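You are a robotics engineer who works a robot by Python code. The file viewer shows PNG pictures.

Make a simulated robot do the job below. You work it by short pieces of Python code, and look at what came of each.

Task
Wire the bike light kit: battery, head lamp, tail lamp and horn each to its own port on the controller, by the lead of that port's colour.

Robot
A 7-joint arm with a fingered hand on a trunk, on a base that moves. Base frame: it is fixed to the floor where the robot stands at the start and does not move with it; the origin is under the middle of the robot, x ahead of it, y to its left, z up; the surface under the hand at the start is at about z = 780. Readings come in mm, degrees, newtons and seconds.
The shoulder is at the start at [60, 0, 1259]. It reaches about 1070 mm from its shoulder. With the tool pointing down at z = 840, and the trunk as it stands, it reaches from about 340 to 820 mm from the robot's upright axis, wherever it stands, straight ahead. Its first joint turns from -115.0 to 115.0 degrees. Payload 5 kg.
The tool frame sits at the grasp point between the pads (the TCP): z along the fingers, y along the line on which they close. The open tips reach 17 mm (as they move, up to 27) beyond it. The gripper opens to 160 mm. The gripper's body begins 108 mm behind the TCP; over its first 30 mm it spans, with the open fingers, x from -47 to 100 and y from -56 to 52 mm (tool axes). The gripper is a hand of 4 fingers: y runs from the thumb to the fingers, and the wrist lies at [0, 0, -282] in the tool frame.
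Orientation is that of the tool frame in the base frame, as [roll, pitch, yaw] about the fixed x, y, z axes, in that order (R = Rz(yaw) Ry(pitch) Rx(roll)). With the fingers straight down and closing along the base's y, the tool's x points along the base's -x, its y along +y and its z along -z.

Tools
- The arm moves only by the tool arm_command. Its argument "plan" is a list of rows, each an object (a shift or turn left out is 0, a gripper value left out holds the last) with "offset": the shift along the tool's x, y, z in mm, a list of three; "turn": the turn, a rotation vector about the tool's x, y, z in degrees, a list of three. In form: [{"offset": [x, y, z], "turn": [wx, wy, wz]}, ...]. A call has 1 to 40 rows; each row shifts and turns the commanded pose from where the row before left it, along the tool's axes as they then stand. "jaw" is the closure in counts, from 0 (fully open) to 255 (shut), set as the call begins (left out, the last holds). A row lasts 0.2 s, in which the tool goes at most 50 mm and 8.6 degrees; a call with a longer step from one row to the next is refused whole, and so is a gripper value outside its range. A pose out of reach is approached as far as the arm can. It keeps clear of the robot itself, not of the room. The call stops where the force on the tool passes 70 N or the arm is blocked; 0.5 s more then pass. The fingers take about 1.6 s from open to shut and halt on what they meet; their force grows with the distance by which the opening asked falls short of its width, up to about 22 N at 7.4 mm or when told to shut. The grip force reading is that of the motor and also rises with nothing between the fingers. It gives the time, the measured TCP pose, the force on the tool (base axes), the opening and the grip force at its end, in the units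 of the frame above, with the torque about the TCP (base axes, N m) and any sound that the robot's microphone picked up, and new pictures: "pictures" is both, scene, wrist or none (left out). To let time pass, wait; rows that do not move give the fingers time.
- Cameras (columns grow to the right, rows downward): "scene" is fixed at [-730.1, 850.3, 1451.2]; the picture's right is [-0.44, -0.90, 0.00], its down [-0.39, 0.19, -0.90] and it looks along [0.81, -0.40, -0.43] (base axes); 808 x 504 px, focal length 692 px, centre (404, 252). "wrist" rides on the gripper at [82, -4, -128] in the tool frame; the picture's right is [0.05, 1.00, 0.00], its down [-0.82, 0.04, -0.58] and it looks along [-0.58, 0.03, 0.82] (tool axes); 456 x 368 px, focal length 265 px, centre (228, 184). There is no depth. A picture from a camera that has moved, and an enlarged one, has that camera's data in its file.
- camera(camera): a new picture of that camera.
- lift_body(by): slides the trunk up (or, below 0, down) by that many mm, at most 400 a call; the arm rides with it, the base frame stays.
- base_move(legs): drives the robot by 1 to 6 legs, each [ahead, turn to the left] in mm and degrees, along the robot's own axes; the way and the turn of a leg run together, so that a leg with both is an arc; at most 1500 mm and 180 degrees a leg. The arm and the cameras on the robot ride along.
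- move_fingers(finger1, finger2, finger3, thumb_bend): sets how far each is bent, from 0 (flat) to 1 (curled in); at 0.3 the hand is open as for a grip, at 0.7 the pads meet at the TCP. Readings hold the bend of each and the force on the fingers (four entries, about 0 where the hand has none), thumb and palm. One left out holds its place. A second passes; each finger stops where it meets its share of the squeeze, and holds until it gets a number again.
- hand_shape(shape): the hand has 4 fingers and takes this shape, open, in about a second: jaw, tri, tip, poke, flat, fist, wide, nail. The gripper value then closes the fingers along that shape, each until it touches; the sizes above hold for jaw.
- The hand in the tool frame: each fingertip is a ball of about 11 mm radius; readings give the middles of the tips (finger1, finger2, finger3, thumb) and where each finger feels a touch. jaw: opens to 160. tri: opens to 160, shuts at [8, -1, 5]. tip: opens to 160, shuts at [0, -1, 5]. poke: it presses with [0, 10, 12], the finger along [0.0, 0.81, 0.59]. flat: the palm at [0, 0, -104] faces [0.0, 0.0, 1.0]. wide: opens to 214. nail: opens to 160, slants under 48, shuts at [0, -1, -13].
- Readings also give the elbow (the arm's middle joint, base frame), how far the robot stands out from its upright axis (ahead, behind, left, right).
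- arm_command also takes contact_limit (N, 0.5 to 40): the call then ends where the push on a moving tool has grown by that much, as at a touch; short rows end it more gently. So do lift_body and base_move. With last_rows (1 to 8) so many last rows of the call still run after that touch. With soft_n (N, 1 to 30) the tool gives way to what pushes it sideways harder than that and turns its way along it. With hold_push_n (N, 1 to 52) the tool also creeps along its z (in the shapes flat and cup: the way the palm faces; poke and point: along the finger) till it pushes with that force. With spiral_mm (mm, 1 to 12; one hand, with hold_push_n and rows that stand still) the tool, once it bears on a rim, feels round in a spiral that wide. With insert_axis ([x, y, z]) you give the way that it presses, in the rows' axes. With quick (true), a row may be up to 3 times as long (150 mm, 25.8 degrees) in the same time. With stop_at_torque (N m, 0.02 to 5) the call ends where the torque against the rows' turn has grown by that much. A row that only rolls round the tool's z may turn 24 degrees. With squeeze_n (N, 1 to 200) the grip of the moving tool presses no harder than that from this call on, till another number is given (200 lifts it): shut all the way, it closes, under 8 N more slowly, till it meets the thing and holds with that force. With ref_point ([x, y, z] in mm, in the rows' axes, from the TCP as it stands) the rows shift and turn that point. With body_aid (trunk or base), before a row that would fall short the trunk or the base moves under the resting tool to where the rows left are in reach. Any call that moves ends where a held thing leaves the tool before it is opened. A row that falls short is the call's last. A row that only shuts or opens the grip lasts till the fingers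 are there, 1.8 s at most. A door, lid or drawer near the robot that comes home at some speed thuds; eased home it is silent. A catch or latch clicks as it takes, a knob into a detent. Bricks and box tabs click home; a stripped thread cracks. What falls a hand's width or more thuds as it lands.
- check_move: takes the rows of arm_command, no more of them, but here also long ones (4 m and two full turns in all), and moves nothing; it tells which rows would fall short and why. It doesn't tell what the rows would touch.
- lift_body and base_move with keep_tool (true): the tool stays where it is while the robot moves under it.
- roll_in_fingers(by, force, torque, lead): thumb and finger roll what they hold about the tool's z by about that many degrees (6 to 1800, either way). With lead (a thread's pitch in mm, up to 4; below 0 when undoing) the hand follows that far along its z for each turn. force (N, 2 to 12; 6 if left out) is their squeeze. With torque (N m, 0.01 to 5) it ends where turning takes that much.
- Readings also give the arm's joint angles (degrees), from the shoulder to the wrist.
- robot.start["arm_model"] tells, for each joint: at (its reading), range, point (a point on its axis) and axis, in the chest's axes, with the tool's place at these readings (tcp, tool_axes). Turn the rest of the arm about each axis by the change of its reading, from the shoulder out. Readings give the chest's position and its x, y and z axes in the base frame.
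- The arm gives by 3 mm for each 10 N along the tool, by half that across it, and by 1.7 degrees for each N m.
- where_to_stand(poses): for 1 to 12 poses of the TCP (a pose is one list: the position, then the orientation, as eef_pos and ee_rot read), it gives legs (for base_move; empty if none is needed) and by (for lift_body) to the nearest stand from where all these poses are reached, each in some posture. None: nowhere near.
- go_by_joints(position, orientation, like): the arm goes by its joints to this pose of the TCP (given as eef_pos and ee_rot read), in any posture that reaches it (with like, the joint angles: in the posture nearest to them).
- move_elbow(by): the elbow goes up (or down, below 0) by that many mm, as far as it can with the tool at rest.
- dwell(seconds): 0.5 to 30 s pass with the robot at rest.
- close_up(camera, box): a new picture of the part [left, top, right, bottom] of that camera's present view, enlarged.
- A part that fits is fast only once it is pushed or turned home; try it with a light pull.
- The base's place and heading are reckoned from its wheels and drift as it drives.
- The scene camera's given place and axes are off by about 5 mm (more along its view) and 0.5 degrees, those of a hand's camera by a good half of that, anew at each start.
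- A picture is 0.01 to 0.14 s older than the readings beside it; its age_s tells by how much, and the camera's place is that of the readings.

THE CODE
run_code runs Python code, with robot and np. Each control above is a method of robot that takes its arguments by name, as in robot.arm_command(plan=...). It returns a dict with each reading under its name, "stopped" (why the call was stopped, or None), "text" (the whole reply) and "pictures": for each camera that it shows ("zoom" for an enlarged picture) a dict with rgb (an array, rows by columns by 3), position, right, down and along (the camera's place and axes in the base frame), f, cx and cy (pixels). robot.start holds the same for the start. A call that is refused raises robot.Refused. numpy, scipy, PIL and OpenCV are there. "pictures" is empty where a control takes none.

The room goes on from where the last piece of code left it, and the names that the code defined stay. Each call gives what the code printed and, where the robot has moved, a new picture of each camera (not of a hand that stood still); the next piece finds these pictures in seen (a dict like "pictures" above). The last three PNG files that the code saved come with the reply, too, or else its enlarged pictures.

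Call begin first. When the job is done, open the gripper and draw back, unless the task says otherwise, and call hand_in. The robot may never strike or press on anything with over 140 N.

Request:
begin()

```text
The code runs in /workdir/runs/start0.
t: 0.0
eef_pos: [519.6, -103.5, 1088.2]
ee_rot: [-179.9, 0.1, 179.9]
wrist_force: [-0.5, -0.3, -0.8]
torque: [-0.02, 0.01, -0.03]
grip_width: 159.9
grip_force: 0.1
shape: jaw
bend: [0.3, 0.3, 0.3, 0.3]
finger forces: [0.0, 0.1, 0.0, 0.1, 0.0, 0.0]
fingertips: [[30.0, 89.8, 7.0], [-0.1, 90.2, 6.9], [-30.1, 89.7, 7.4], [0.5, -92.7, 3.8]]
joint angles: [-5.0, 19.6, -20.3, 115.3, -5.2, 54.4, -125.0]
elbow: [224.5, 3.5, 1611.6]
trunk travel left (down, up): [-868.0, 122.0]
robot x, y, heading: [-0.5, -2.7, 0.2]
stands out: [585.0, 302.0, 345.0, 345.0]
chest position: [0.1, -0.6, 1259.0]
chest axes: [[1.0, 0.0, 0.0], [0.0, 1.0, 0.0], [0.0, 0.0, 1.0]]
at 0 s; pictures: scene, wrist
```

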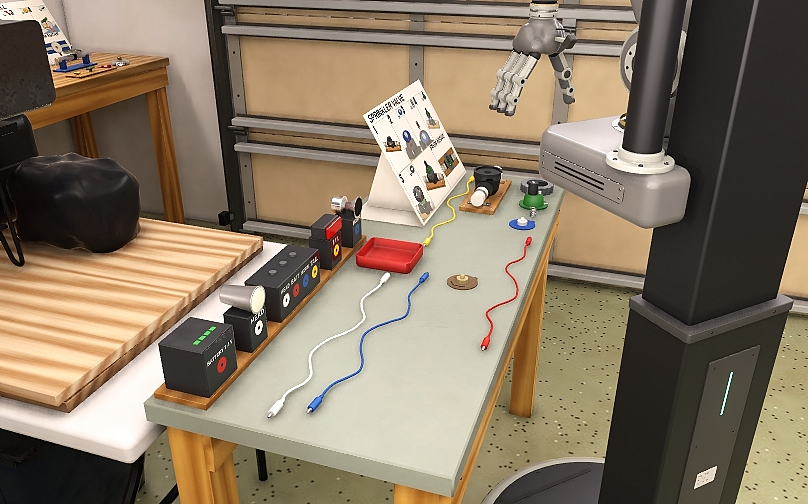

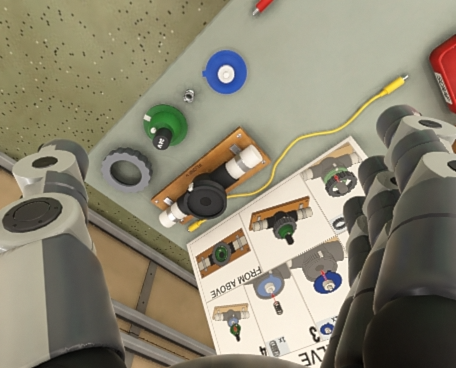

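```python
import json
print({k:v for k,v in robot.start.items() if k not in ('pictures','text')})
for k,p in robot.start['pictures'].items():
    print(k,{a:b for a,b in p.items() if a!='rgb'})
r=robot.close_up(camera='scene',box=[140,180,400,420])
from PIL import Image
Image.fromarray(r['pictures']['zoom']['rgb']).save('a.png')
print(r['pictures']['zoom']['rgb'].shape, r['text'])
r=robot.close_up(camera='scene',box=[250,230,560,430])
Image.fromarray(r['pictures']['zoom']['rgb']).save('b.png')
r=robot.close_up(camera='scene',box=[340,120,580,290])
Image.fromarray(r['pictures']['zoom']['rgb']).save('c.png')
```

```text
{'stopped': None, 't': 0.0, 'eef_pos': [519.6, -103.5, 1088.2], 'ee_rot': [-179.9, 0.1, 179.9], 'wrist_force': [-0.5, -0.3, -0.8], 'torque': [-0.02, 0.01, -0.03], 'grip_width': 159.9, 'grip_force': 0.1, 'shape': 'jaw', 'bend': [0.3, 0.3, 0.3, 0.3], 'finger forces': [0.0, 0.1, 0.0, 0.1, 0.0, 0.0], 'fingertips': [[30.0, 89.8, 7.0], [-0.1, 90.2, 6.9], [-30.1, 89.7, 7.4], [0.5, -92.7, 3.8]], 'joint angles': [-5.0, 19.6, -20.3, 115.3, -5.2, 54.4, -125.0], 'elbow': [224.5, 3.5, 1611.6], 'trunk travel left (down, up)': [-868.0, 122.0], 'robot x, y, heading': [-0.5, -2.7, 0.2], 'stands out': [585.0, 302.0, 345.0, 345.0], 'chest position': [0.1, -0.6, 1259.0], 'chest axes': [[1.0, 0.0, 0.0], [0.0, 1.0, 0.0], [0.0, 0.0, 1.0]], 'arm_model': {'at': [-5.01, 19.58, -20.35, 115.26, -5.2, 54.42, -125.03], 'range': [[-112.0, 112.0], [-18.0, 155.0], [-147.0, 147.0], [2.0, 147.0], [-164.0, 164.0], [-164.0, 164.0], [-172.0, 172.0]], 'point': [[59.9, -0.1, -99.9], [59.9, -0.1, 0.1], [98.7, 3.3, 109.4], [225.1, 0.6, 352.2], [338.0, -35.1, 294.2], [520.0, -103.5, 110.7], [520.1, -103.5, 40.7]], 'axis': [[0.0, 0.0, -1.0], [-0.0874, 0.9962, 0.0], [0.3339, 0.0293, 0.9422], [0.2444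, 0.9627, -0.1165], [0.6808, -0.2559, -0.6863], [0.4971, 0.7091, -0.5001], [0.0002, 0.0, -1.0]], 'slides': [False, False, False, False, False, False, False], 'tcp': [520.1, -103.5, -171.0], 'tool_axes': [[-1.0, 0.0, -0.0002], [0.0, 1.0, 0.0], [0.0002, 0.0, -1.0]]}}
scene {'position': array([-730.1,  850.3, 1451.2]), 'right': array([-0.4429, -0.8966,  0.    ]), 'down': array([-0.3893,  0.1923, -0.9008]), 'along': array([ 0.8077, -0.399 , -0.4342]), 'f': 692.4, 'cx': 404.0, 'cy': 252.0, 'age_s': 0.021}
wrist {'position': array([ 438.4, -107.3, 1216.7]), 'right': array([-4.990e-02,  9.988e-01, -3.000e-04]), 'down': array([0.816 , 0.0408, 0.5766]), 'along': array([ 0.5759,  0.0285, -0.817 ]), 'f': 264.6, 'cx': 228.0, 'cy': 184.0, 'age_s': 0.025}
(504, 808, 3) 2.10 times; it has an f, cx and cy of its own
at 0 s; pictures: a.png, b.png, c.png
```

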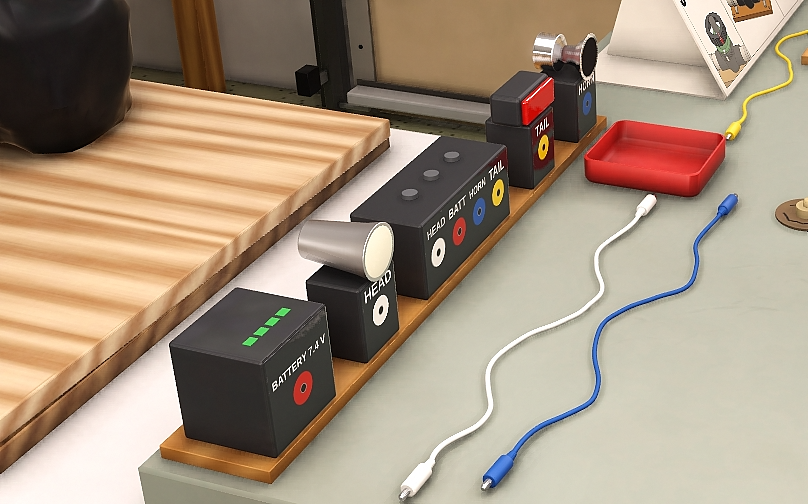

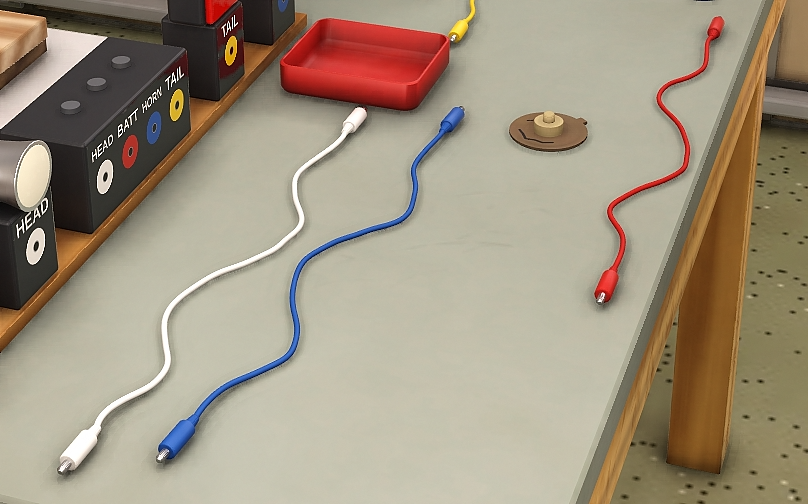

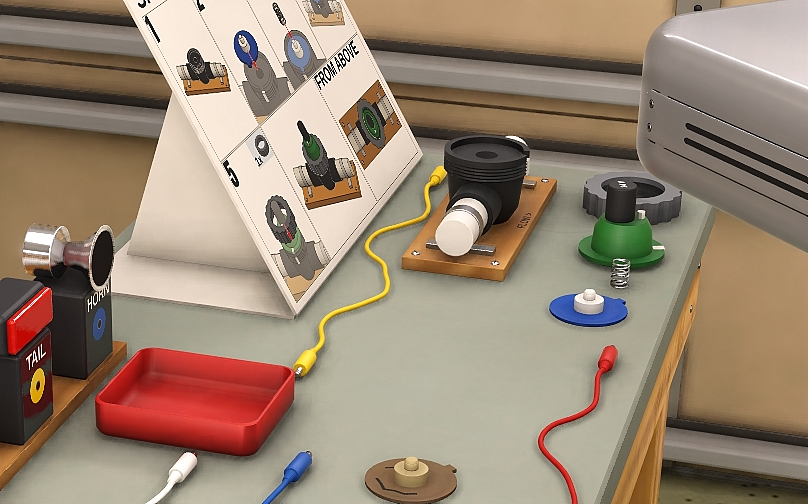

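```python
from scipy.spatial.transform import Rotation as Rot
import cv2
np.set_printoptions(precision=1,suppress=True,linewidth=150)
def ray(p,u,v):
    d=np.array(p['along'])+np.array(p['right'])*(u-p['cx'])/p['f']+np.array(p['down'])*(v-p['cy'])/p['f']
    return np.array(p['position'],float),d/np.linalg.norm(d)
def onz(p,u,v,z=780):
    o,d=ray(p,u,v); return o+d*(z-o[2])/d[2]
def proj(p,X):
    d=np.array(X,float)-p['position']; z=d@p['along']
    return np.array([p['cx']+p['f']*(d@p['right'])/z,p['cy']+p['f']*(d@p['down'])/z])
def tri(rays):
    A=np.zeros((3,3));b=np.zeros(3)
    for o,d in rays:
        M=np.eye(3)-np.outer(d,d);A+=M;b+=M@o
    X=np.linalg.solve(A,b)
    return X,[float(np.linalg.norm(np.cross(X-o,d))) for o,d in rays]
S0=robot.start['pictures']['scene'];W0=robot.start['pictures']['wrist']
for n,(u,v) in dict(tFL=(146,404),tFR=(459,482),tBR=(566,178),board_a=(207,408),board_b=(369,239),board_c=(155,397),w1=(275,408),w2=(385,278),b1=(315,404),b2=(424,277),r1=(486,343),r2=(528,242),y1=(427,241),y2=(471,181),tray=(390,268),disc=(462,282),card1=(424,226),card2=(466,172),card3=(363,220)).items():
    print(n,onz(S0,u,v,783))
print(tri([ray(S0,427,241),ray(W0,396,84)]))
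print(tri([ray(S0,528,242),ray(W0,262,5)]))
print(tri([ray(S0,471,181),ray(W0,196,226)]))
```

```text
tFL [208.1 826.3 783. ]
tFR [-144.1  480.1  783. ]
tBR [ 744.4 -394.1  783. ]
board_a [157.1 744.8 783. ]
board_b [610.8 278.2 783. ]
board_c [219.8 811.4 783. ]
w1 [111.5 652.5 783. ]
w2 [419.5 326.1 783. ]
b1 [ 93.8 594.9 783. ]
b2 [387.8 251.9 783. ]
r1 [121.3 270.  783. ]
r2 [434.4 -41.8 783. ]
y1 [541.7 163.1 783. ]
y2 [ 843.  -137.8  783. ]
tray [456.  297.5 783. ]
disc [334.2 192.6 783. ]
card1 [620.9 129.1 783. ]
card2 [ 915.5 -164.8  783. ]
card3 [720.  246.4 783. ]
(array([537.7, 164.2, 784.2]), [1.0992114258152719, 1.0992114258151169])
(array([447.4, -56.8, 773.7]), [3.9844081502676274, 3.984408150267677])
(array([ 878.8, -160.4,  767.7]), [0.08900738372116758, 0.08900738372131582])
at 0 s; pictures: none, as the robot has not moved
```

```python
import time
ANG=np.radians(-44.5)
U=np.array([np.cos(ANG),np.sin(ANG),0]);V=np.array([-np.sin(ANG),np.cos(ANG),0]);Z=np.array([0,0,1.])
TB=np.column_stack([U,V,Z])
def B(t): return TB@np.array(t,float)
def T(b): return TB.T@np.array(b,float)
last=dict(robot.start)
def upd(r):
    global last
    if 'eef_pos' in r: last=r
    return r
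def pose(r=None):
    r=r or last
    return np.array(r['eef_pos'],float),Rot.from_euler('xyz',r['ee_rot'],degrees=True).as_matrix()
def ori(head=90,tilt=0,roll=0):
    # head: direction (deg, table frame from u) in which tool -x points; tilt>0: fingers point forward (hand leans back); roll about the forward axis
    h=np.radians(head); f=B([np.cos(h),np.sin(h),0])
    x=-f; z=-Z; y=np.cross(z,x)
    R=np.column_stack([x,y,z])
    R=R@Rot.from_euler('y',-tilt,degrees=True).as_matrix()
    return Rot.from_rotvec(f*np.radians(roll)).as_matrix()@R
def rows_to(p0,R0,p1,R1,step=40,astep=7):
    rv=Rot.from_matrix(R0.T@R1).as_rotvec()
    n=int(max(1,np.ceil(np.linalg.norm(p1-p0)/step),np.ceil(np.degrees(np.linalg.norm(rv))/astep)))
    rows=[];R=R0.copy()
    for i in range(n):
        rows.append({'offset':[float(a) for a in R.T@(p1-p0)/n],'turn':[float(a) for a in np.degrees(rv)/n]})
        R=R@Rot.from_rotvec(rv/n).as_matrix()
    return rows
def st(r=None):
    r=r or last
    p,R=pose(r)
    print('t',r['t'],'T',T(p),'rot',r['ee_rot'],'F(T)',T(r['wrist_force']),'w',r['grip_width'],'gf',r['grip_force'],'ff',r['finger forces'],'q',r['joint angles'],'STOP' if r['stopped'] else '',r['stopped'] or '', r.get('sound',''))
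def go(pt,R1=None,step=40,astep=7,quiet=False,**kw):
    p0,R0=pose()
    if R1 is None:R1=R0
    rows=rows_to(p0,R0,B(pt),R1,step,astep)
    while rows:
        r=upd(robot.arm_command(plan=rows[:40],**kw));rows=rows[40:]
        if r['stopped']:break
    if not quiet or r['stopped']: st(r)
    return r
def chk(pt,R1):
    p0,R0=pose()
    r=robot.check_move(plan=rows_to(p0,R0,B(pt),R1,200,30));print(r['text']);return r
def save(p,name): Image.fromarray(p['rgb']).save(name)
def zoom(cam,box,name=None):
    p=robot.close_up(camera=cam,box=[int(b) for b in box])['pictures']['zoom']
    if name: save(p,name)
    return p
def cam(c): return robot.camera(camera=c)['pictures'][c]
print(ori(90,20)[:,2]@V)
chk([-80,470,1100],ori(90,0))
```

```text
0.34202014332566866
every row is in reach
fingertips at the last pose, as now bent (base frame): [[187.0, 433.0, 1095.0], [208.0, 454.0, 1095.0], [229.0, 475.0, 1095.0], [338.0, 327.0, 1097.0]]
at 0 s; pictures: scene, wrist
```

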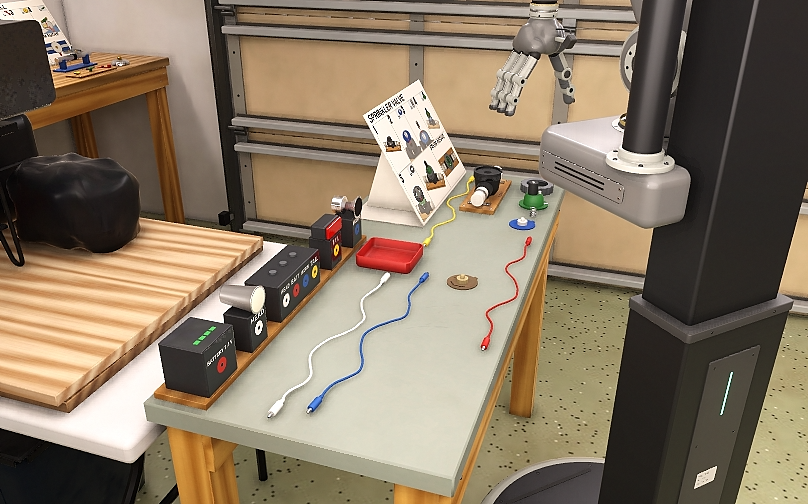

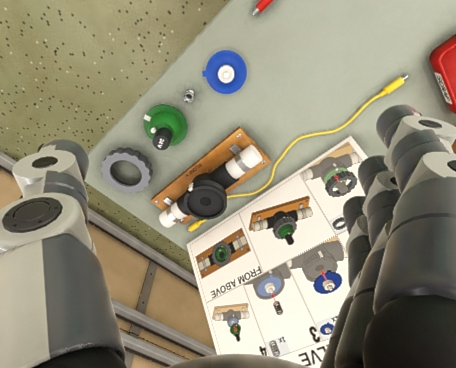

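```python
r=go([-80,470,1100],ori(90,0))
print(r['text'])
```

```text
t 3.3 T [ -77.8  473.3 1100.3] rot [-179.8, 0.1, -134.6] F(T) [-0.3  0.9 -0.5] w 159.9 gf 0.0 ff [0.0, 0.0, 0.0, 0.0, 0.1, 0.0] q [-51.9, 14.8, 10.6, 118.8, -18.4, 54.4, -84.9]   
t: 3.3
eef_pos: [276.2, 392.1, 1100.3]
ee_rot: [-179.8, 0.1, -134.6]
wrist_force: [0.4, 0.8, -0.5]
torque: [0.03, 0.01, 0.01]
grip_width: 159.9
grip_force: 0.0
shape: jaw
bend: [0.3, 0.3, 0.3, 0.3]
finger forces: [0.0, 0.0, 0.0, 0.0, 0.1, 0.0]
fingertips: [[30.5, 90.0, 5.3], [0.5, 90.0, 5.6], [-30.0, 89.8, 5.8], [0.5, -92.7, 3.8]]
joint angles: [-51.9, 14.8, 10.6, 118.8, -18.4, 54.4, -84.9]
elbow: [138.7, 110.7, 1623.9]
joints allow a turn about the tool's z of: [280.0, -90.0]
trunk travel left (down, up): [-868.0, 122.0]
robot x, y, heading: [-0.5, -2.7, 0.2]
stands out: [362.0, 302.0, 495.0, 345.0]
chest position: [0.4, -0.7, 1258.9]
chest axes: [[1.0, 0.0, -0.0003], [0.0, 1.0, 0.0], [0.0003, 0.0, 1.0]]
at 3 s; pictures: scene, wrist
```

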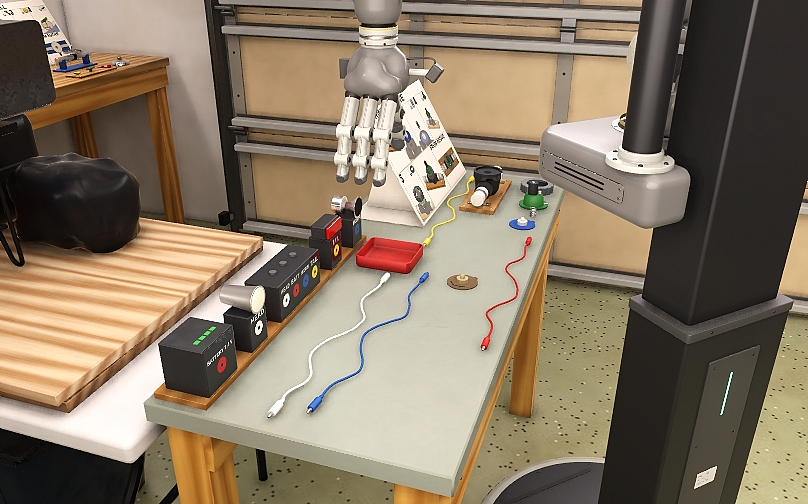

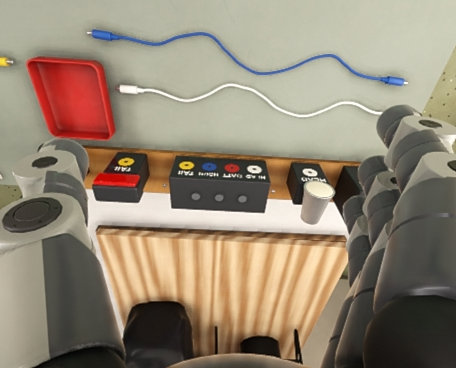

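```python
views=[]
views.append((dict(last),seen['wrist']))
for sh in ['tip','nail','tri']:
    r=upd(robot.hand_shape(shape=sh)); print(sh,r['fingertips'],r['bend'],r['grip_width'])
    for j in [150,200,235,255]:
        r=upd(robot.arm_command(plan=[{}]*3,jaw=j)); print(j,r['fingertips'],r['bend'],r['grip_width'],r['grip_force'])
        if j==200:
            zoom('scene',[290,20,470,200],f'{sh}.png')
r=upd(robot.hand_shape(shape='tip'))
r=upd(robot.arm_command(plan=[{}]*6,jaw=200))
```

```text
tip [[29.3, 122.6, -12.1], [0.5, 90.0, 5.6], [-30.2, 122.2, -12.9], [-0.1, -92.8, 3.9]] [0.03, 0.3, 0.03, 0.25] 159.9
150 [[30.0, 125.6, -14.8], [-0.1, 42.8, 6.0], [-30.1, 125.3, -14.9], [-0.5, -46.4, 4.6]] [0.01, 0.54, 0.01, 0.53] 66.1 0.1
200 [[30.0, 125.6, -14.8], [-0.1, 26.0, 6.5], [-30.1, 125.3, -14.9], [-0.1, -29.1, 3.7]] [0.01, 0.62, 0.01, 0.62] 33.0 0.0
235 [[30.0, 125.6, -14.8], [-0.2, 17.1, 6.0], [-30.1, 125.3, -14.9], [0.0, -18.9, 4.1]] [0.01, 0.67, 0.01, 0.67] 12.1 0.1
255 [[29.5, 109.3, -3.8], [-0.1, 7.1, 5.4], [-30.1, 110.5, -4.1], [0.0, -8.5, 4.6]] [0.15, 0.71, 0.15, 0.7] 0.0 22.4
nail [[30.0, 123.9, -14.1], [0.2, 88.3, 7.5], [-30.0, 123.8, -14.0], [-0.1, -84.6, 7.8]] [0.02, 0.31, 0.02, 0.31] 160.0
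150 [[30.0, 123.9, -14.1], [-0.1, 42.6, 2.0], [-30.0, 123.8, -14.0], [-1.0, -46.0, -0.1]] [0.01, 0.55, 0.01, 0.5] 65.9 0.0
200 [[30.1, 124.9, -15.7], [-0.3, 28.6, -12.4], [-30.2, 125.5, -14.7], [0.6, -29.4, -14.8]] [0.01, 0.66, 0.01, 0.51] 35.3 0.0
235 [[30.3, 123.9, -14.4], [0.2, 16.0, -12.4], [-30.4, 123.4, -13.9], [0.0, -17.1, -13.7]] [0.01, 0.72, 0.01, 0.58] 10.8 0.0
255 [[29.9, 108.8, -3.3], [0.4, 7.3, -13.3], [-29.5, 108.8, -3.0], [0.0, -10.1, -15.2]] [0.15, 0.76, 0.15, 0.86] 0.2 21.9
tri [[30.8, 90.8, 5.7], [-0.1, 81.2, 9.4], [-29.5, 116.4, -7.8], [-0.5, -84.2, 7.0]] [0.29, 0.34, 0.07, 0.32] 158.2
150 [[29.9, 43.6, 6.2], [0.0, 44.5, 7.2], [-30.0, 121.7, -12.2], [0.1, -45.1, 4.1]] [0.54, 0.53, 0.03, 0.53] 66.0 0.0
200 [[30.6, 26.9, 6.6], [-0.2, 28.1, 6.9], [-30.0, 121.7, -12.2], [0.1, -29.2, 4.2]] [0.62, 0.61, 0.03, 0.61] 34.0 0.0
235 [[29.9, 17.1, 6.4], [0.1, 17.0, 5.5], [-30.2, 124.1, -14.4], [-0.2, -19.1, 3.3]] [0.67, 0.67, 0.02, 0.67] 12.0 0.1
255 [[30.1, -7.3, -0.4], [0.1, 10.1, 7.2], [-30.3, 110.8, -3.5], [0.5, -7.2, 3.4]] [0.77, 0.7, 0.13, 0.7] 0.1 22.0
at 34 s; pictures: scene, wrist, tip.png, nail.png, tri.png
```

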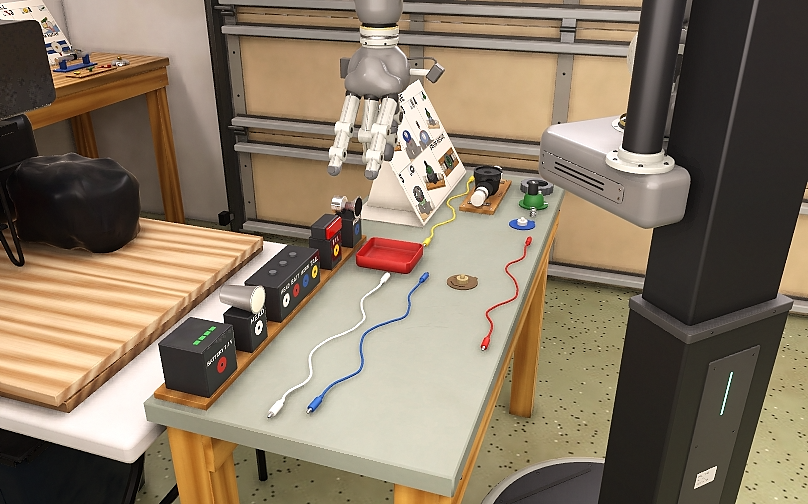

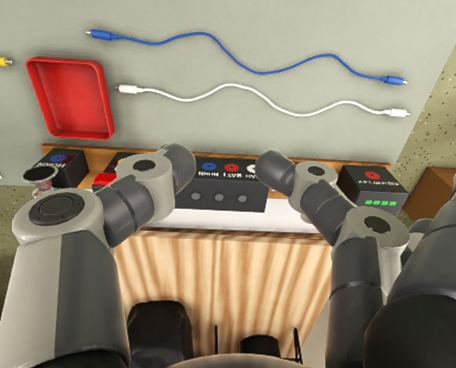

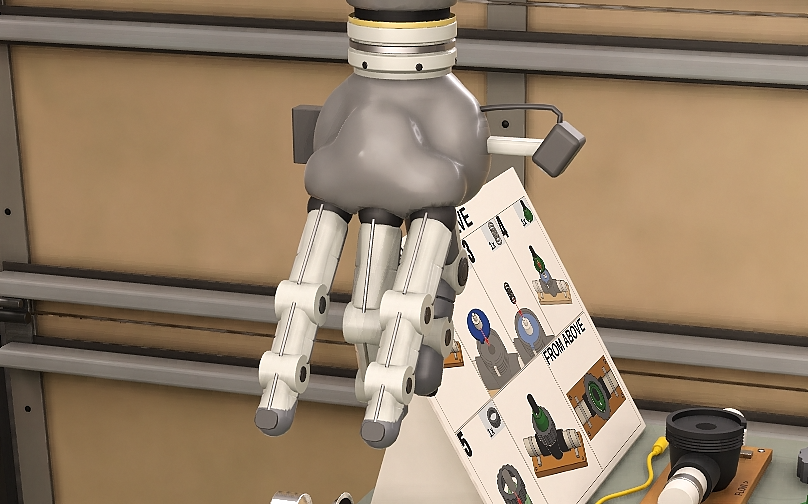

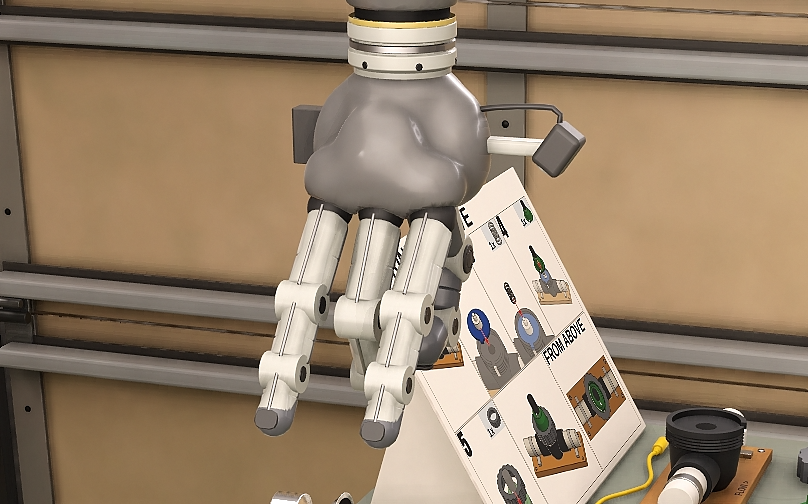

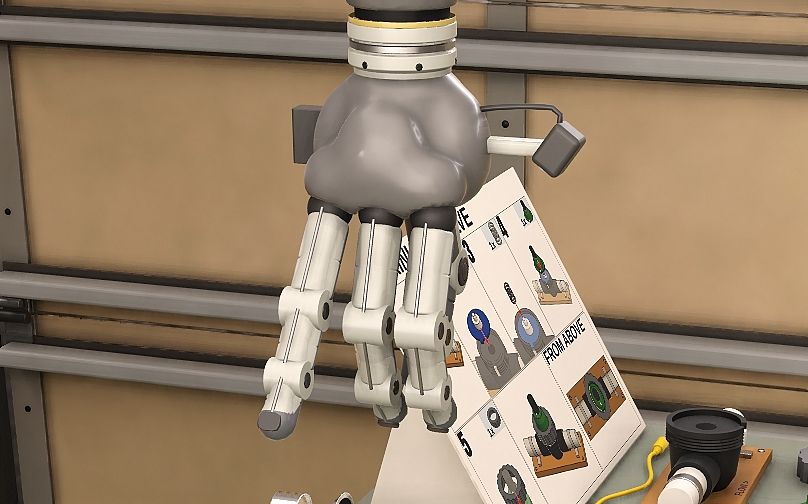

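```python
r=upd(robot.arm_command(plan=[{}]*6,jaw=0))
V1=cam('wrist')
z1=zoom('wrist',[150,130,290,243],'a.png')
r=go([-80,500,920],ori(90,20))
V2=cam('wrist')
z2=zoom('wrist',[140,110,320,255],'b.png')
print(z2['rgb'].shape,z2['f'],z2['cx'],z2['cy'])
```

```text
t 37.5 T [-83.6 496.2 924.7] rot [179.9, 19.7, -134.4] F(T) [ 0.5 -0.5  0.3] w 159.3 gf 0.0 ff [0.0, 0.0, 0.0, 0.0, 0.0, 0.1] q [-80.0, 34.6, -16.3, 132.5, -22.2, -5.7, -42.3]   
(368, 456, 3) 670.2 222.9 187.8
at 37 s; pictures: scene, wrist, a.png, b.png
```

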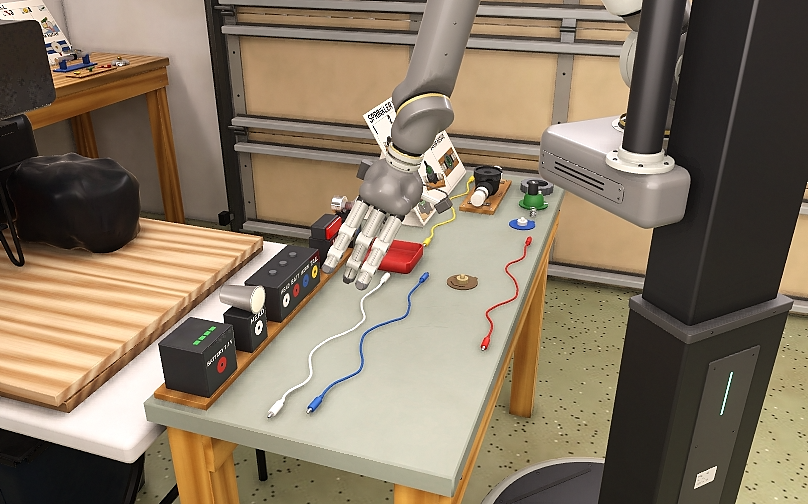

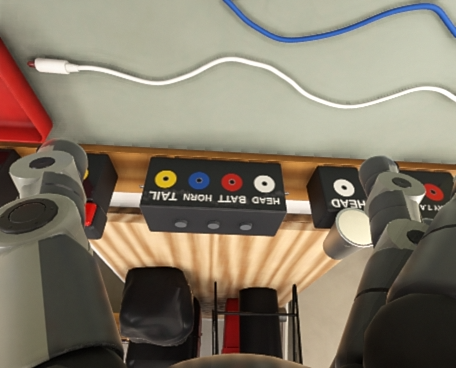

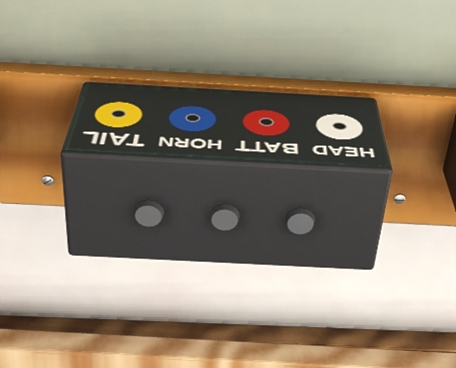

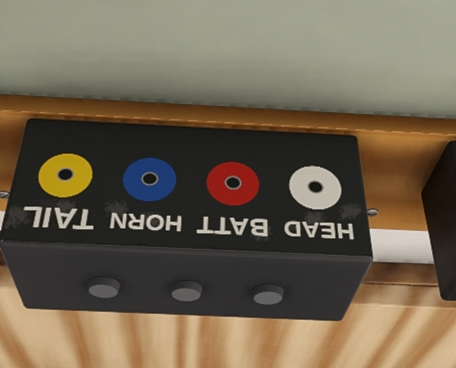

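```python
print(last['text'])
r=upd(robot.dwell(seconds=0.5));st()
P={}
for n,a,b in [('cy',(118.5,114),(65,174.5)),('cb',(192.5,118),(149.5,178.5)),('cr',(266,121.5),(232.5,183)),('cw',(339,126),(315.5,187))]:
    X,e=tri([ray(z1,*a),ray(z2,*b)]);P[n]=X;print(n,T(X),e)
for n,a,b in [('ctl_TR',(62,152),(0,241)),('ctl_TL',(392,169),(372,258)),('ctl_BR',(83,82),(27,119)),('ctl_BL',(378,97),(358,136))]:
    X,e=tri([ray(z1,*a),ray(z2,*b)]);print(n,T(X),e)
for n,a,b in [('dw',(259,328),(344,188)),('dr',(222,365),(435,192))]:
    X,e=tri([ray(S0,*a),ray(V2,*b)]);P[n]=X;print(n,T(X),e)
for n,a,b in [('dy',(336,250),(125.5,161)),('cy_',(314.5,271),(186.5,165))]:
    X,e=tri([ray(S0,*a),ray(V1,*b)]);print(n,T(X),e)
    if n=='dy':P[n]=X
X,e=tri([ray(S0,357,229),ray(V1,61,157)]);P['db']=X;print(T(X),e)
```

```text
t: 37.5
eef_pos: [288.2, 412.5, 924.7]
ee_rot: [179.9, 19.7, -134.4]
wrist_force: [0.0, -0.7, 0.3]
torque: [0.03, 0.0, 0.04]
grip_width: 159.3
grip_force: 0.0
shape: tip
bend: [0.02, 0.3, 0.01, 0.3]
finger forces: [0.0, 0.0, 0.0, 0.0, 0.0, 0.1]
fingertips: [[29.7, 125.0, -14.6], [0.5, 90.6, 5.9], [-30.1, 124.0, -14.1], [-0.4, -92.9, 3.9]]
joint angles: [-80.0, 34.6, -16.3, 132.5, -22.2, -5.7, -42.3]
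elbow: [115.4, 245.0, 1554.3]
joints allow a turn about the tool's z of: [320.0, -150.0]
trunk travel left (down, up): [-868.0, 122.0]
robot x, y, heading: [-0.5, -2.7, 0.2]
stands out: [377.0, 302.0, 533.0, 345.0]
chest position: [0.2, -0.9, 1259.0]
chest axes: [[1.0, 0.0, -0.0001], [0.0, 1.0, 0.0002], [0.0001, -0.0002, 1.0]]
t 38.0 T [-83.9 497.1 924.1] rot [179.9, 19.9, -134.4] F(T) [ 0.5 -0.1  0. ] w 159.3 gf 0.2 ff [0.0, 0.0, 0.0, 0.0, 0.0, 0.1] q [-80.2, 34.6, -16.6, 132.5, -22.2, -5.8, -42.4]   
cy [-12.5 641.3 824.8] [0.9618402538543092, 0.9618402538543985]
cb [-53.2 642.3 824.3] [0.754210502091007, 0.7542105020908597]
cr [-93.8 642.2 825. ] [0.6519446427406882, 0.6519446427406798]
cw [-134.7  643.5  824.5] [0.32884258472021594, 0.32884258472011924]
ctl_TR [ 11.3 642.  862.8] [0.8105371474974773, 0.8105371474974701]
ctl_TL [-159.   644.6  862.9] [0.6185667079304026, 0.6185667079304147]
ctl_BR [ 12.3 642.  790.1] [0.8365741659274369, 0.8365741659274974]
ctl_BL [-160.1  643.9  790. ] [0.8309935309600804, 0.8309935309600949]
dw [-237.   645.3  823.1] [1.5676636492655194, 1.5676636492656582]
dr [-354.7  644.6  824.9] [0.9835646204525929, 0.9835646204527717]
dy [ 96.9 644.8 816.8] [1.1465360162772507, 1.1465360162773162]
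cy_ [-13.2 644.2 821.2] [0.3804827882299153, 0.38048278823006143]
[208.9 641.2 818.9] [1.4054152170716743, 1.405415217071817]
at 38 s; pictures: scene, wrist
```

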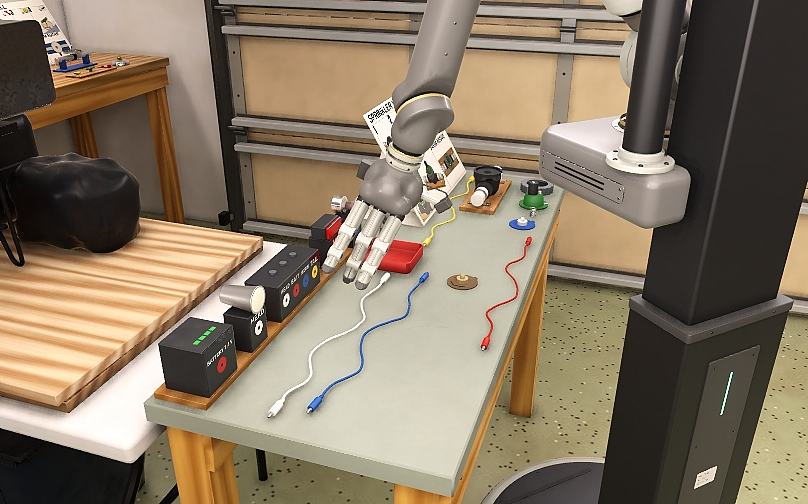

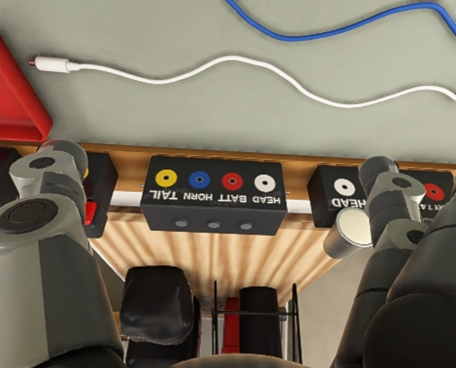

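```python
def zoomat(camname,pic,X,half=38,name=None):
    u,v=proj(pic,X)
    H,W=pic['rgb'].shape[:2]
    hw=half;hh=half*H/W
    u=np.clip(u,hw,W-hw);v=np.clip(v,hh,H-hh)
    return zoom(camname,[round(u-hw),round(v-hh),round(u+hw),round(v+hh)],name)
Vn=cam('wrist')
z=zoom('wrist',[15,35,91,96],'a.png')
z=zoomat('wrist',Vn,P['cb'],38,'b.png');print(z['f'],proj(z,P['cb']))
z=zoom('scene',[255,370,345,426],'c.png')
```

```text
1570.3 [229.5 184.3]
at 38 s; pictures: a.png, b.png, c.png
```

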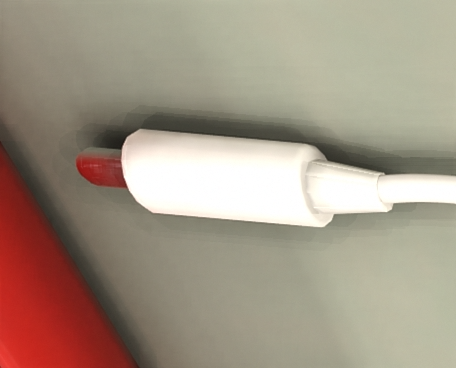

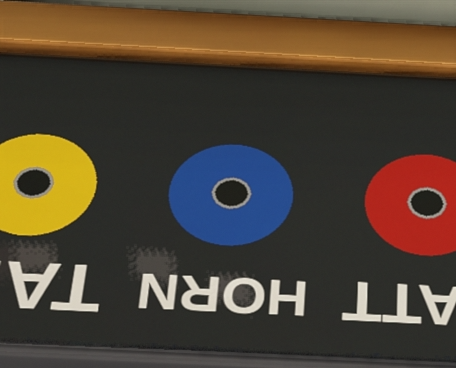

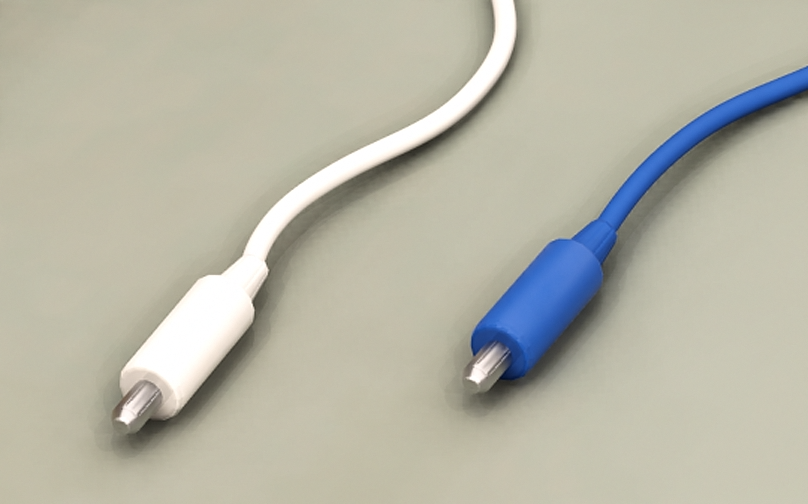

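```python
def findhole(z,X):
    im=z['rgb'].astype(float); g=im.max(2)
    d=np.linalg.norm(X-z['position']); sc=z['f']/d
    m=(g<85).astype(np.uint8)
    n,lab,stt,cen=cv2.connectedComponentsWithStats(m,connectivity=4)
    pr=proj(z,X);best=None
    for i in range(1,n):
        x,y,w,h,a=stt[i]
        if x==0 or y==0 or x+w>=m.shape[1] or y+h>=m.shape[0]:continue
        if not(4.5*sc<max(w,h)<8.5*sc) or a<0.55*w*h:continue
        dist=np.linalg.norm(cen[i]-pr)
        if dist<10*sc and (best is None or dist<best[0]):best=(dist,cen[i]+0.5,w/sc,h/sc)
    return best
OBS=[]
def observe(names=None,show=False):
    r=upd(robot.dwell(seconds=0.5))
    pic=cam('wrist');p,R=pose()
    out=[]
    for n in (names or P):
        X=P[n]
        if (X-pic['position'])@pic['along']<50: continue
        u,v=proj(pic,X)
        if not(15<u<441 and 15<v<353):continue
        z=zoomat('wrist',pic,X)
        b=findhole(z,X)
        if b is None: out.append((n,None));continue
        uv=np.array([(b[1][0]-z['cx'])/z['f'],(b[1][1]-z['cy'])/z['f']])
        OBS.append(dict(n=n,p=p,R=R,uv=uv,cam={k:z[k] for k in('position','right','down','along')}))
        out.append((n,round(b[0],1),round(b[2],1)))
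    print(out)
observe()
for pt,o in [([-80,560,930],ori(90,0)),([-250,560,930],ori(90,5)),([-330,560,900],ori(90,20)),([-200,520,900],ori(120,15)),([-150,520,900],ori(60,15))]:
    go(pt,o);observe()
```

```text
[('cy', np.float64(7.4), np.float64(7.1)), ('cb', np.float64(8.4), np.float64(6.9)), ('cr', np.float64(7.8), np.float64(6.7)), ('cw', np.float64(8.3), np.float64(6.9)), ('dw', np.float64(13.1), np.float64(7.5)), ('dr', None), ('dy', None)]
t 39.6 T [-80.4 558.5 927.8] rot [-179.8, -0.2, -134.2] F(T) [ 0.2  0.2 -0.2] w 159.3 gf 0.1 ff [0.0, 0.0, 0.0, 0.0, 0.0, 0.0] q [-49.8, 42.6, 11.3, 105.7, -24.0, 38.5, -75.7]   
[('cy', np.float64(4.6), np.float64(7.1)), ('cb', np.float64(3.4), np.float64(6.9)), ('cr', np.float64(3.2), np.float64(6.9)), ('cw', np.float64(4.5), np.float64(6.8)), ('dw', None), ('dy', None)]
t 41.6 T [-251.7  560.3  929.8] rot [179.9, 5.1, -134.5] F(T) [ 0.1 -0.   0.5] w 159.3 gf 0.0 ff [0.1, 0.0, 0.0, 0.0, 0.0, 0.0] q [-70.7, 46.0, 7.4, 97.0, -24.3, 39.0, -58.1]   
[('cb', None), ('cr', None), ('cw', np.float64(14.3), np.float64(7.8)), ('dw', np.float64(16.3), np.float64(6.8)), ('dr', np.float64(22.7), np.float64(7.2))]
t 43.2 T [-327.   559.   898.5] rot [-179.8, 20.0, -134.9] F(T) [0.4 0.2 0.3] w 159.3 gf 0.1 ff [0.0, 0.1, 0.0, 0.0, 0.0, 0.0] q [-93.9, 50.4, -8.9, 98.6, -28.3, 21.1, -30.3]   
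[('cw', None), ('dw', np.float64(31.7), np.float64(7.6)), ('dr', np.float64(31.4), np.float64(6.8))]
t 45.2 T [-199.2  521.1  899.3] rot [179.9, 15.0, -104.2] F(T) [ 0.   0.  -0.6] w 159.3 gf 0.0 ff [0.0, 0.0, 0.0, 0.1, 0.1, 0.1] q [-63.0, 41.6, 10.0, 117.7, -41.0, 9.1, -60.7]   
[('cr', None), ('cw', np.float64(16.7), np.float64(8.1)), ('dw', np.float64(18.0), np.float64(6.2)), ('dr', np.float64(20.0), np.float64(5.1))]
t 48.0 T [-148.8  519.2  899.2] rot [179.6, 14.9, -164.7] F(T) [ 0.4 -0.4 -0.1] w 159.3 gf 0.2 ff [0.0, 0.1, 0.0, 0.0, 0.0, 0.1] q [-86.2, 42.6, -13.9, 116.0, -18.2, 17.4, -20.0]   
[('cy', np.float64(12.1), np.float64(5.9)), ('cb', np.float64(13.0), np.float64(5.9)), ('cr', np.float64(10.2), np.float64(6.1)), ('cw', np.float64(11.5), np.float64(6.7)), ('dw', None), ('dy', None), ('db', None)]
at 48 s; pictures: scene, wrist, 089_zoom.png, 090_zoom.png, 091_zoom.png
```

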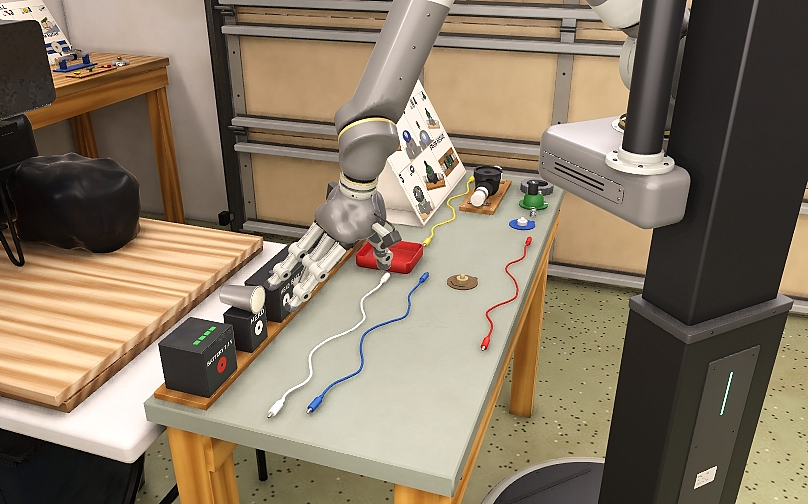

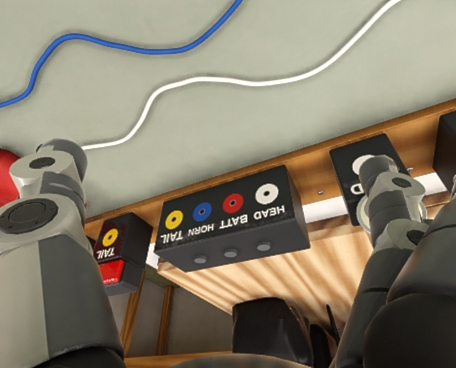

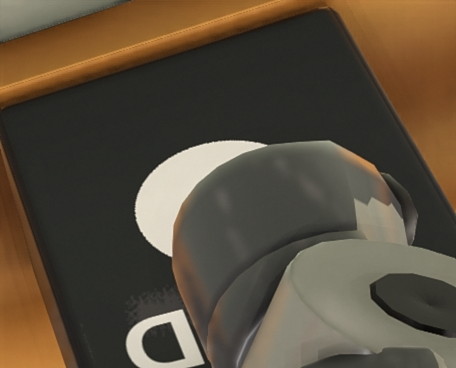

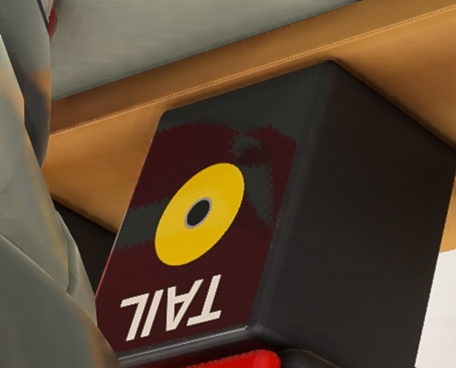

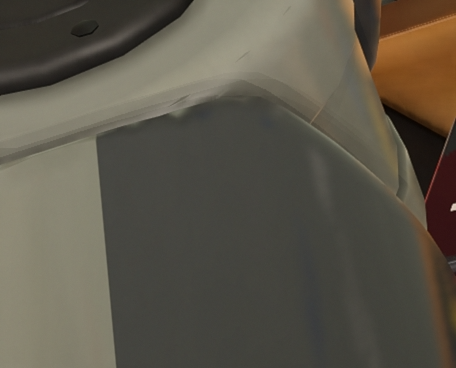

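```python
P['dy']=B([96.9,644,823]);P['db']=B([208.9,642,823])
for pt,o in [([-40,560,900],ori(90,20)),([100,555,910],ori(90,15)),([180,560,930],ori(90,5)),([120,520,930],ori(70,10)),([150,520,930],ori(110,10)),([100,560,1040],ori(90,-15))]:
    go(pt,o);observe()
```

```text
t 49.9 T [-39.6 559.3 901.9] rot [-179.7, 20.0, -134.3] F(T) [-0.5 -0.2 -0.8] w 159.3 gf 0.0 ff [0.0, 0.1, 0.1, 0.0, 0.0, 0.1] q [-66.0, 40.2, -10.4, 123.5, -35.0, -3.7, -39.4]   
[('cy', np.float64(12.5), np.float64(7.1)), ('cb', np.float64(14.1), np.float64(6.8)), ('cr', np.float64(13.9), np.float64(6.8)), ('cw', np.float64(14.5), np.float64(7.4)), ('dw', None), ('dy', np.float64(5.5), np.float64(8.2))]
t 51.6 T [100.5 551.2 909.3] rot [179.6, 15.0, -134.4] F(T) [ 0.3  0.3 -0.6] w 159.3 gf 0.1 ff [0.1, 0.0, 0.1, 0.1, 0.0, 0.1] q [-25.7, 39.2, 13.3, 122.0, -49.1, 8.2, -56.6]   
[('cy', np.float64(13.0), np.float64(7.4)), ('cb', None), ('cr', None), ('dy', np.float64(28.5), np.float64(7.1)), ('db', np.float64(19.9), np.float64(7.6))]
t 53.1 T [178.5 563.5 927.6] rot [180.0, 4.7, -134.4] F(T) [-1.7  0.   0.3] w 159.3 gf 0.1 ff [0.0, 0.0, 0.0, 0.0, 0.0, 0.1] q [-8.0, 44.5, 27.3, 108.7, -44.8, 35.3, -85.8]   
[('cy', None), ('cb', None), ('dy', np.float64(53.3), np.float64(7.1)), ('db', np.float64(17.6), np.float64(7.1))]
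t 54.6 T [123.3 521.3 930.5] rot [180.0, 10.2, -154.5] F(T) [0.9 0.6 0.5] w 159.3 gf 0.1 ff [0.1, 0.0, 0.1, 0.0, 0.0, 0.1] q [-25.5, 35.2, 13.2, 123.3, -43.1, 17.6, -47.4]   
[('cy', None), ('cb', None), ('dy', np.float64(32.0), np.float64(7.3)), ('db', np.float64(3.9), np.float64(6.4))]
t 56.8 T [147.7 520.2 932.1] rot [-180.0, 9.9, -114.6] F(T) [ 0.2  0.2 -0.4] w 159.3 gf 0.0 ff [0.0, 0.0, 0.1, 0.0, 0.0, 0.1] q [-0.7, 40.6, 33.4, 121.3, -51.3, 24.1, -93.5]   
[('cy', np.float64(23.4), np.float64(5.8)), ('cb', np.float64(24.1), np.float64(6.1)), ('cr', np.float64(20.7), np.float64(6.4)), ('cw', None), ('dw', None), ('dy', np.float64(42.6), np.float64(6.1)), ('db', np.float64(13.1), np.float64(7.2))]
t 58.7 T [  99.   558.1 1040.4] rot [-179.9, -15.0, -134.2] F(T) [-0.1  0.  -0.3] w 159.3 gf 0.2 ff [0.1, 0.0, 0.0, 0.0, 0.0, 0.1] q [-16.0, 42.7, 33.7, 93.1, -46.9, 79.8, -100.5]   
[('cy', np.float64(16.5), np.float64(7.1)), ('cb', np.float64(17.1), np.float64(7.3)), ('cr', np.float64(14.8), np.float64(7.7)), ('cw', None), ('dy', np.float64(34.3), np.float64(6.6)), ('db', np.float64(20.9), np.float64(7.3))]
at 59 s; pictures: scene, wrist, 140_zoom.png, 141_zoom.png, 142_zoom.png
```

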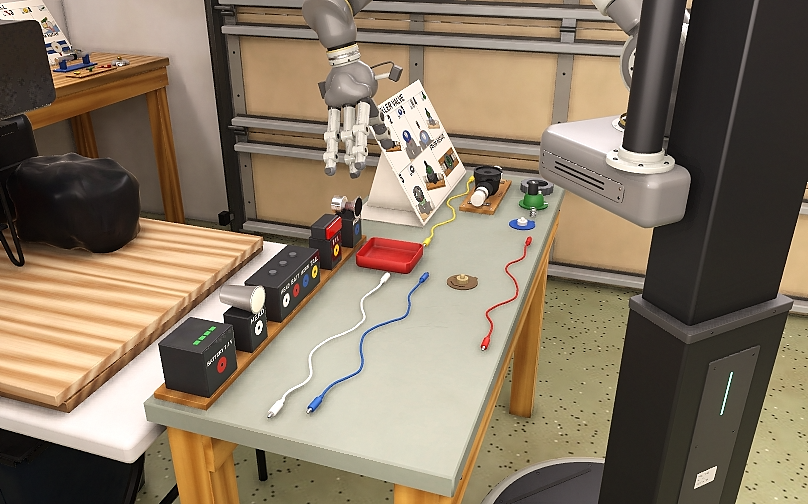

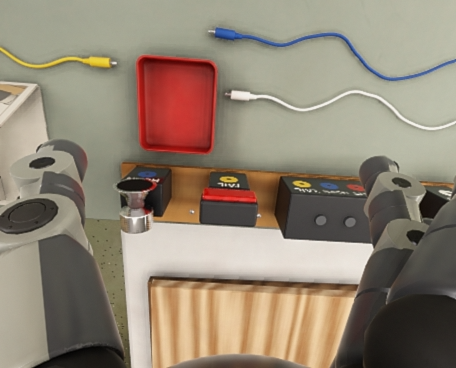

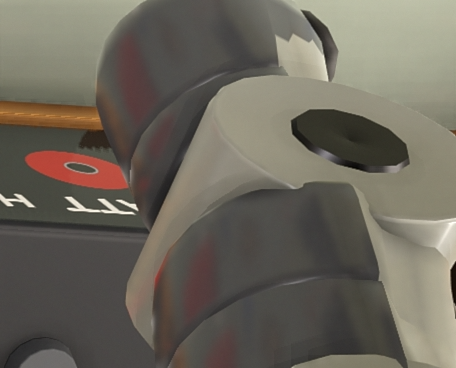

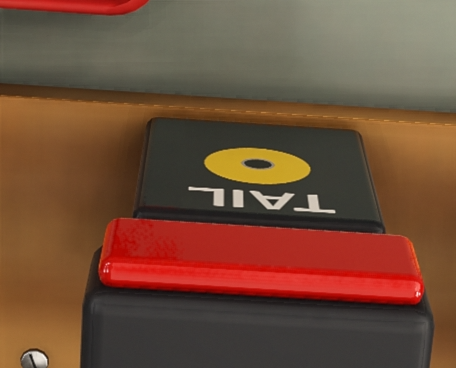

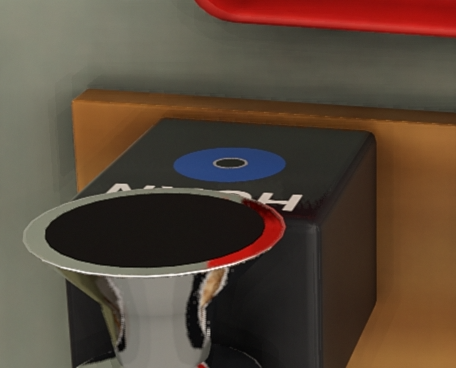

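```python
from scipy.optimize import least_squares
names=list(P)
def camcorr(c,R,x):
    # x: 3 shift (tool), 3 rot (camera axes, rad)
    C=np.column_stack([c['right'],c['down'],c['along']])
    u_,s_,vt=np.linalg.svd(C);C=u_@vt
    return np.array(c['position'])+R@x[:3], C@Rot.from_rotvec(x[3:6]).as_matrix()
def res(x,prior=True):
    out=[]
    for o in OBS:
        X=x[6+3*names.index(o['n']):][:3]
        pos,C=camcorr(o['cam'],o['R'],x[:6])
        d=C.T@(X-pos)
        out+=list((d[:2]/d[2]-o['uv'])*d[2])
    if prior: out+=list(x[:3]/3*0.3)+list(np.degrees(x[3:6])/0.3*0.3)
    return np.array(out)
x0=np.concatenate([np.zeros(6)]+[P[n] for n in names])
print('rms0',res(x0,False).std())
s=least_squares(res,x0,x_scale='jac')
np.set_printoptions(precision=2)
print('rms',res(s.x,False).std(),s.x[:3],np.degrees(s.x[3:6]))
cov=np.linalg.inv(s.jac.T@s.jac)*0.3**2
print('sd',np.sqrt(np.diag(cov))[:3],np.degrees(np.sqrt(np.diag(cov))[3:6]))
for i,n in enumerate(names): print(n,T(s.x[6+3*i:9+3*i]),np.sqrt(np.diag(cov))[6+3*i:9+3*i])
rr=res(s.x,False).reshape(-1,2)
for o,e in zip(OBS,rr):print(o['n'],T(o['p']).round(),e)
```

```text
rms0 2.70829458497402
rms 0.4726070508196993 [-2.58  3.07 -2.14] [ 0.38 -0.22 -0.02]
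sd [0.48 0.44 0.6 ] [0.09 0.06 0.04]
cy [-15.48 638.74 830.61] [0.29 0.29 0.44]
cb [-55.72 639.35 830.94] [0.3  0.3  0.44]
cr [-95.76 640.05 830.73] [0.3  0.31 0.44]
cw [-136.01  641.11  830.58] [0.33 0.34 0.51]
dw [-236.4   643.11  830.06] [0.33 0.38 0.53]
dr [-351.96  645.46  829.43] [0.34 0.58 0.61]
dy [ 89.42 636.78 831.4 ] [0.31 0.32 0.52]
db [204.11 634.18 832.33] [0.46 0.33 0.62]
cy [-84. 497. 924.] [-0.1   0.33]
cb [-84. 497. 924.] [-0.09  0.53]
cr [-84. 497. 924.] [-0.19  0.46]
cw [-84. 497. 924.] [-0.1   0.54]
dw [-84. 497. 924.] [-0.13  0.36]
cy [-79. 560. 927.] [0.14 0.25]
cb [-79. 560. 927.] [0.13 0.38]
cr [-79. 560. 927.] [0.04 0.45]
cw [-79. 560. 927.] [0.16 0.71]
cw [-253.  560.  931.] [-0.46 -0.51]
dw [-253.  560.  931.] [-0.24 -0.48]
dr [-253.  560.  931.] [-0.09 -0.33]
dw [-327.  559.  899.] [0.3  0.14]
dr [-327.  559.  899.] [0.17 0.19]
cw [-199.  521.  899.] [ 0.41 -0.02]
dw [-199.  521.  899.] [ 0.08 -0.03]
dr [-199.  521.  899.] [-0.14  0.11]
cy [-151.  521.  900.] [ 0.05 -0.27]
cb [-151.  521.  900.] [-0.01 -0.13]
cr [-151.  521.  900.] [-0.04 -0.24]
cw [-151.  521.  900.] [ 0.18 -0.28]
cy [-40. 560. 902.] [-0.57 -0.69]
cb [-40. 560. 902.] [-0.39 -0.5 ]
cr [-40. 560. 902.] [-0.42 -0.53]
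cw [-40. 560. 902.] [-0.28 -0.42]
dy [-40. 560. 902.] [-0.32 -0.23]
cy [101. 551. 909.] [1.12 0.99]
dy [101. 551. 909.] [1.23 1.3 ]
db [101. 551. 909.] [1.47 1.31]
dy [179. 563. 927.] [-0.23 -0.01]
db [179. 563. 927.] [-0.27  0.03]
dy [123. 521. 930.] [-0.15 -0.7 ]
db [123. 521. 930.] [-0.66 -0.45]
cy [148. 520. 932.] [-0.2  -0.78]
cb [148. 520. 932.] [ 0.33 -0.47]
cr [148. 520. 932.] [ 0.41 -0.46]
dy [148. 520. 932.] [-0.26 -0.48]
db [148. 520. 932.] [-0.17 -0.49]
cy [  99.  558. 1040.] [-0.36  0.2 ]
cb [  99.  558. 1040.] [0.15 0.25]
cr [  99.  558. 1040.] [0.29 0.37]
dy [  99.  558. 1040.] [-0.35  0.12]
db [  99.  558. 1040.] [-0.41 -0.47]
at 59 s; pictures: none, as the robot has not moved
```

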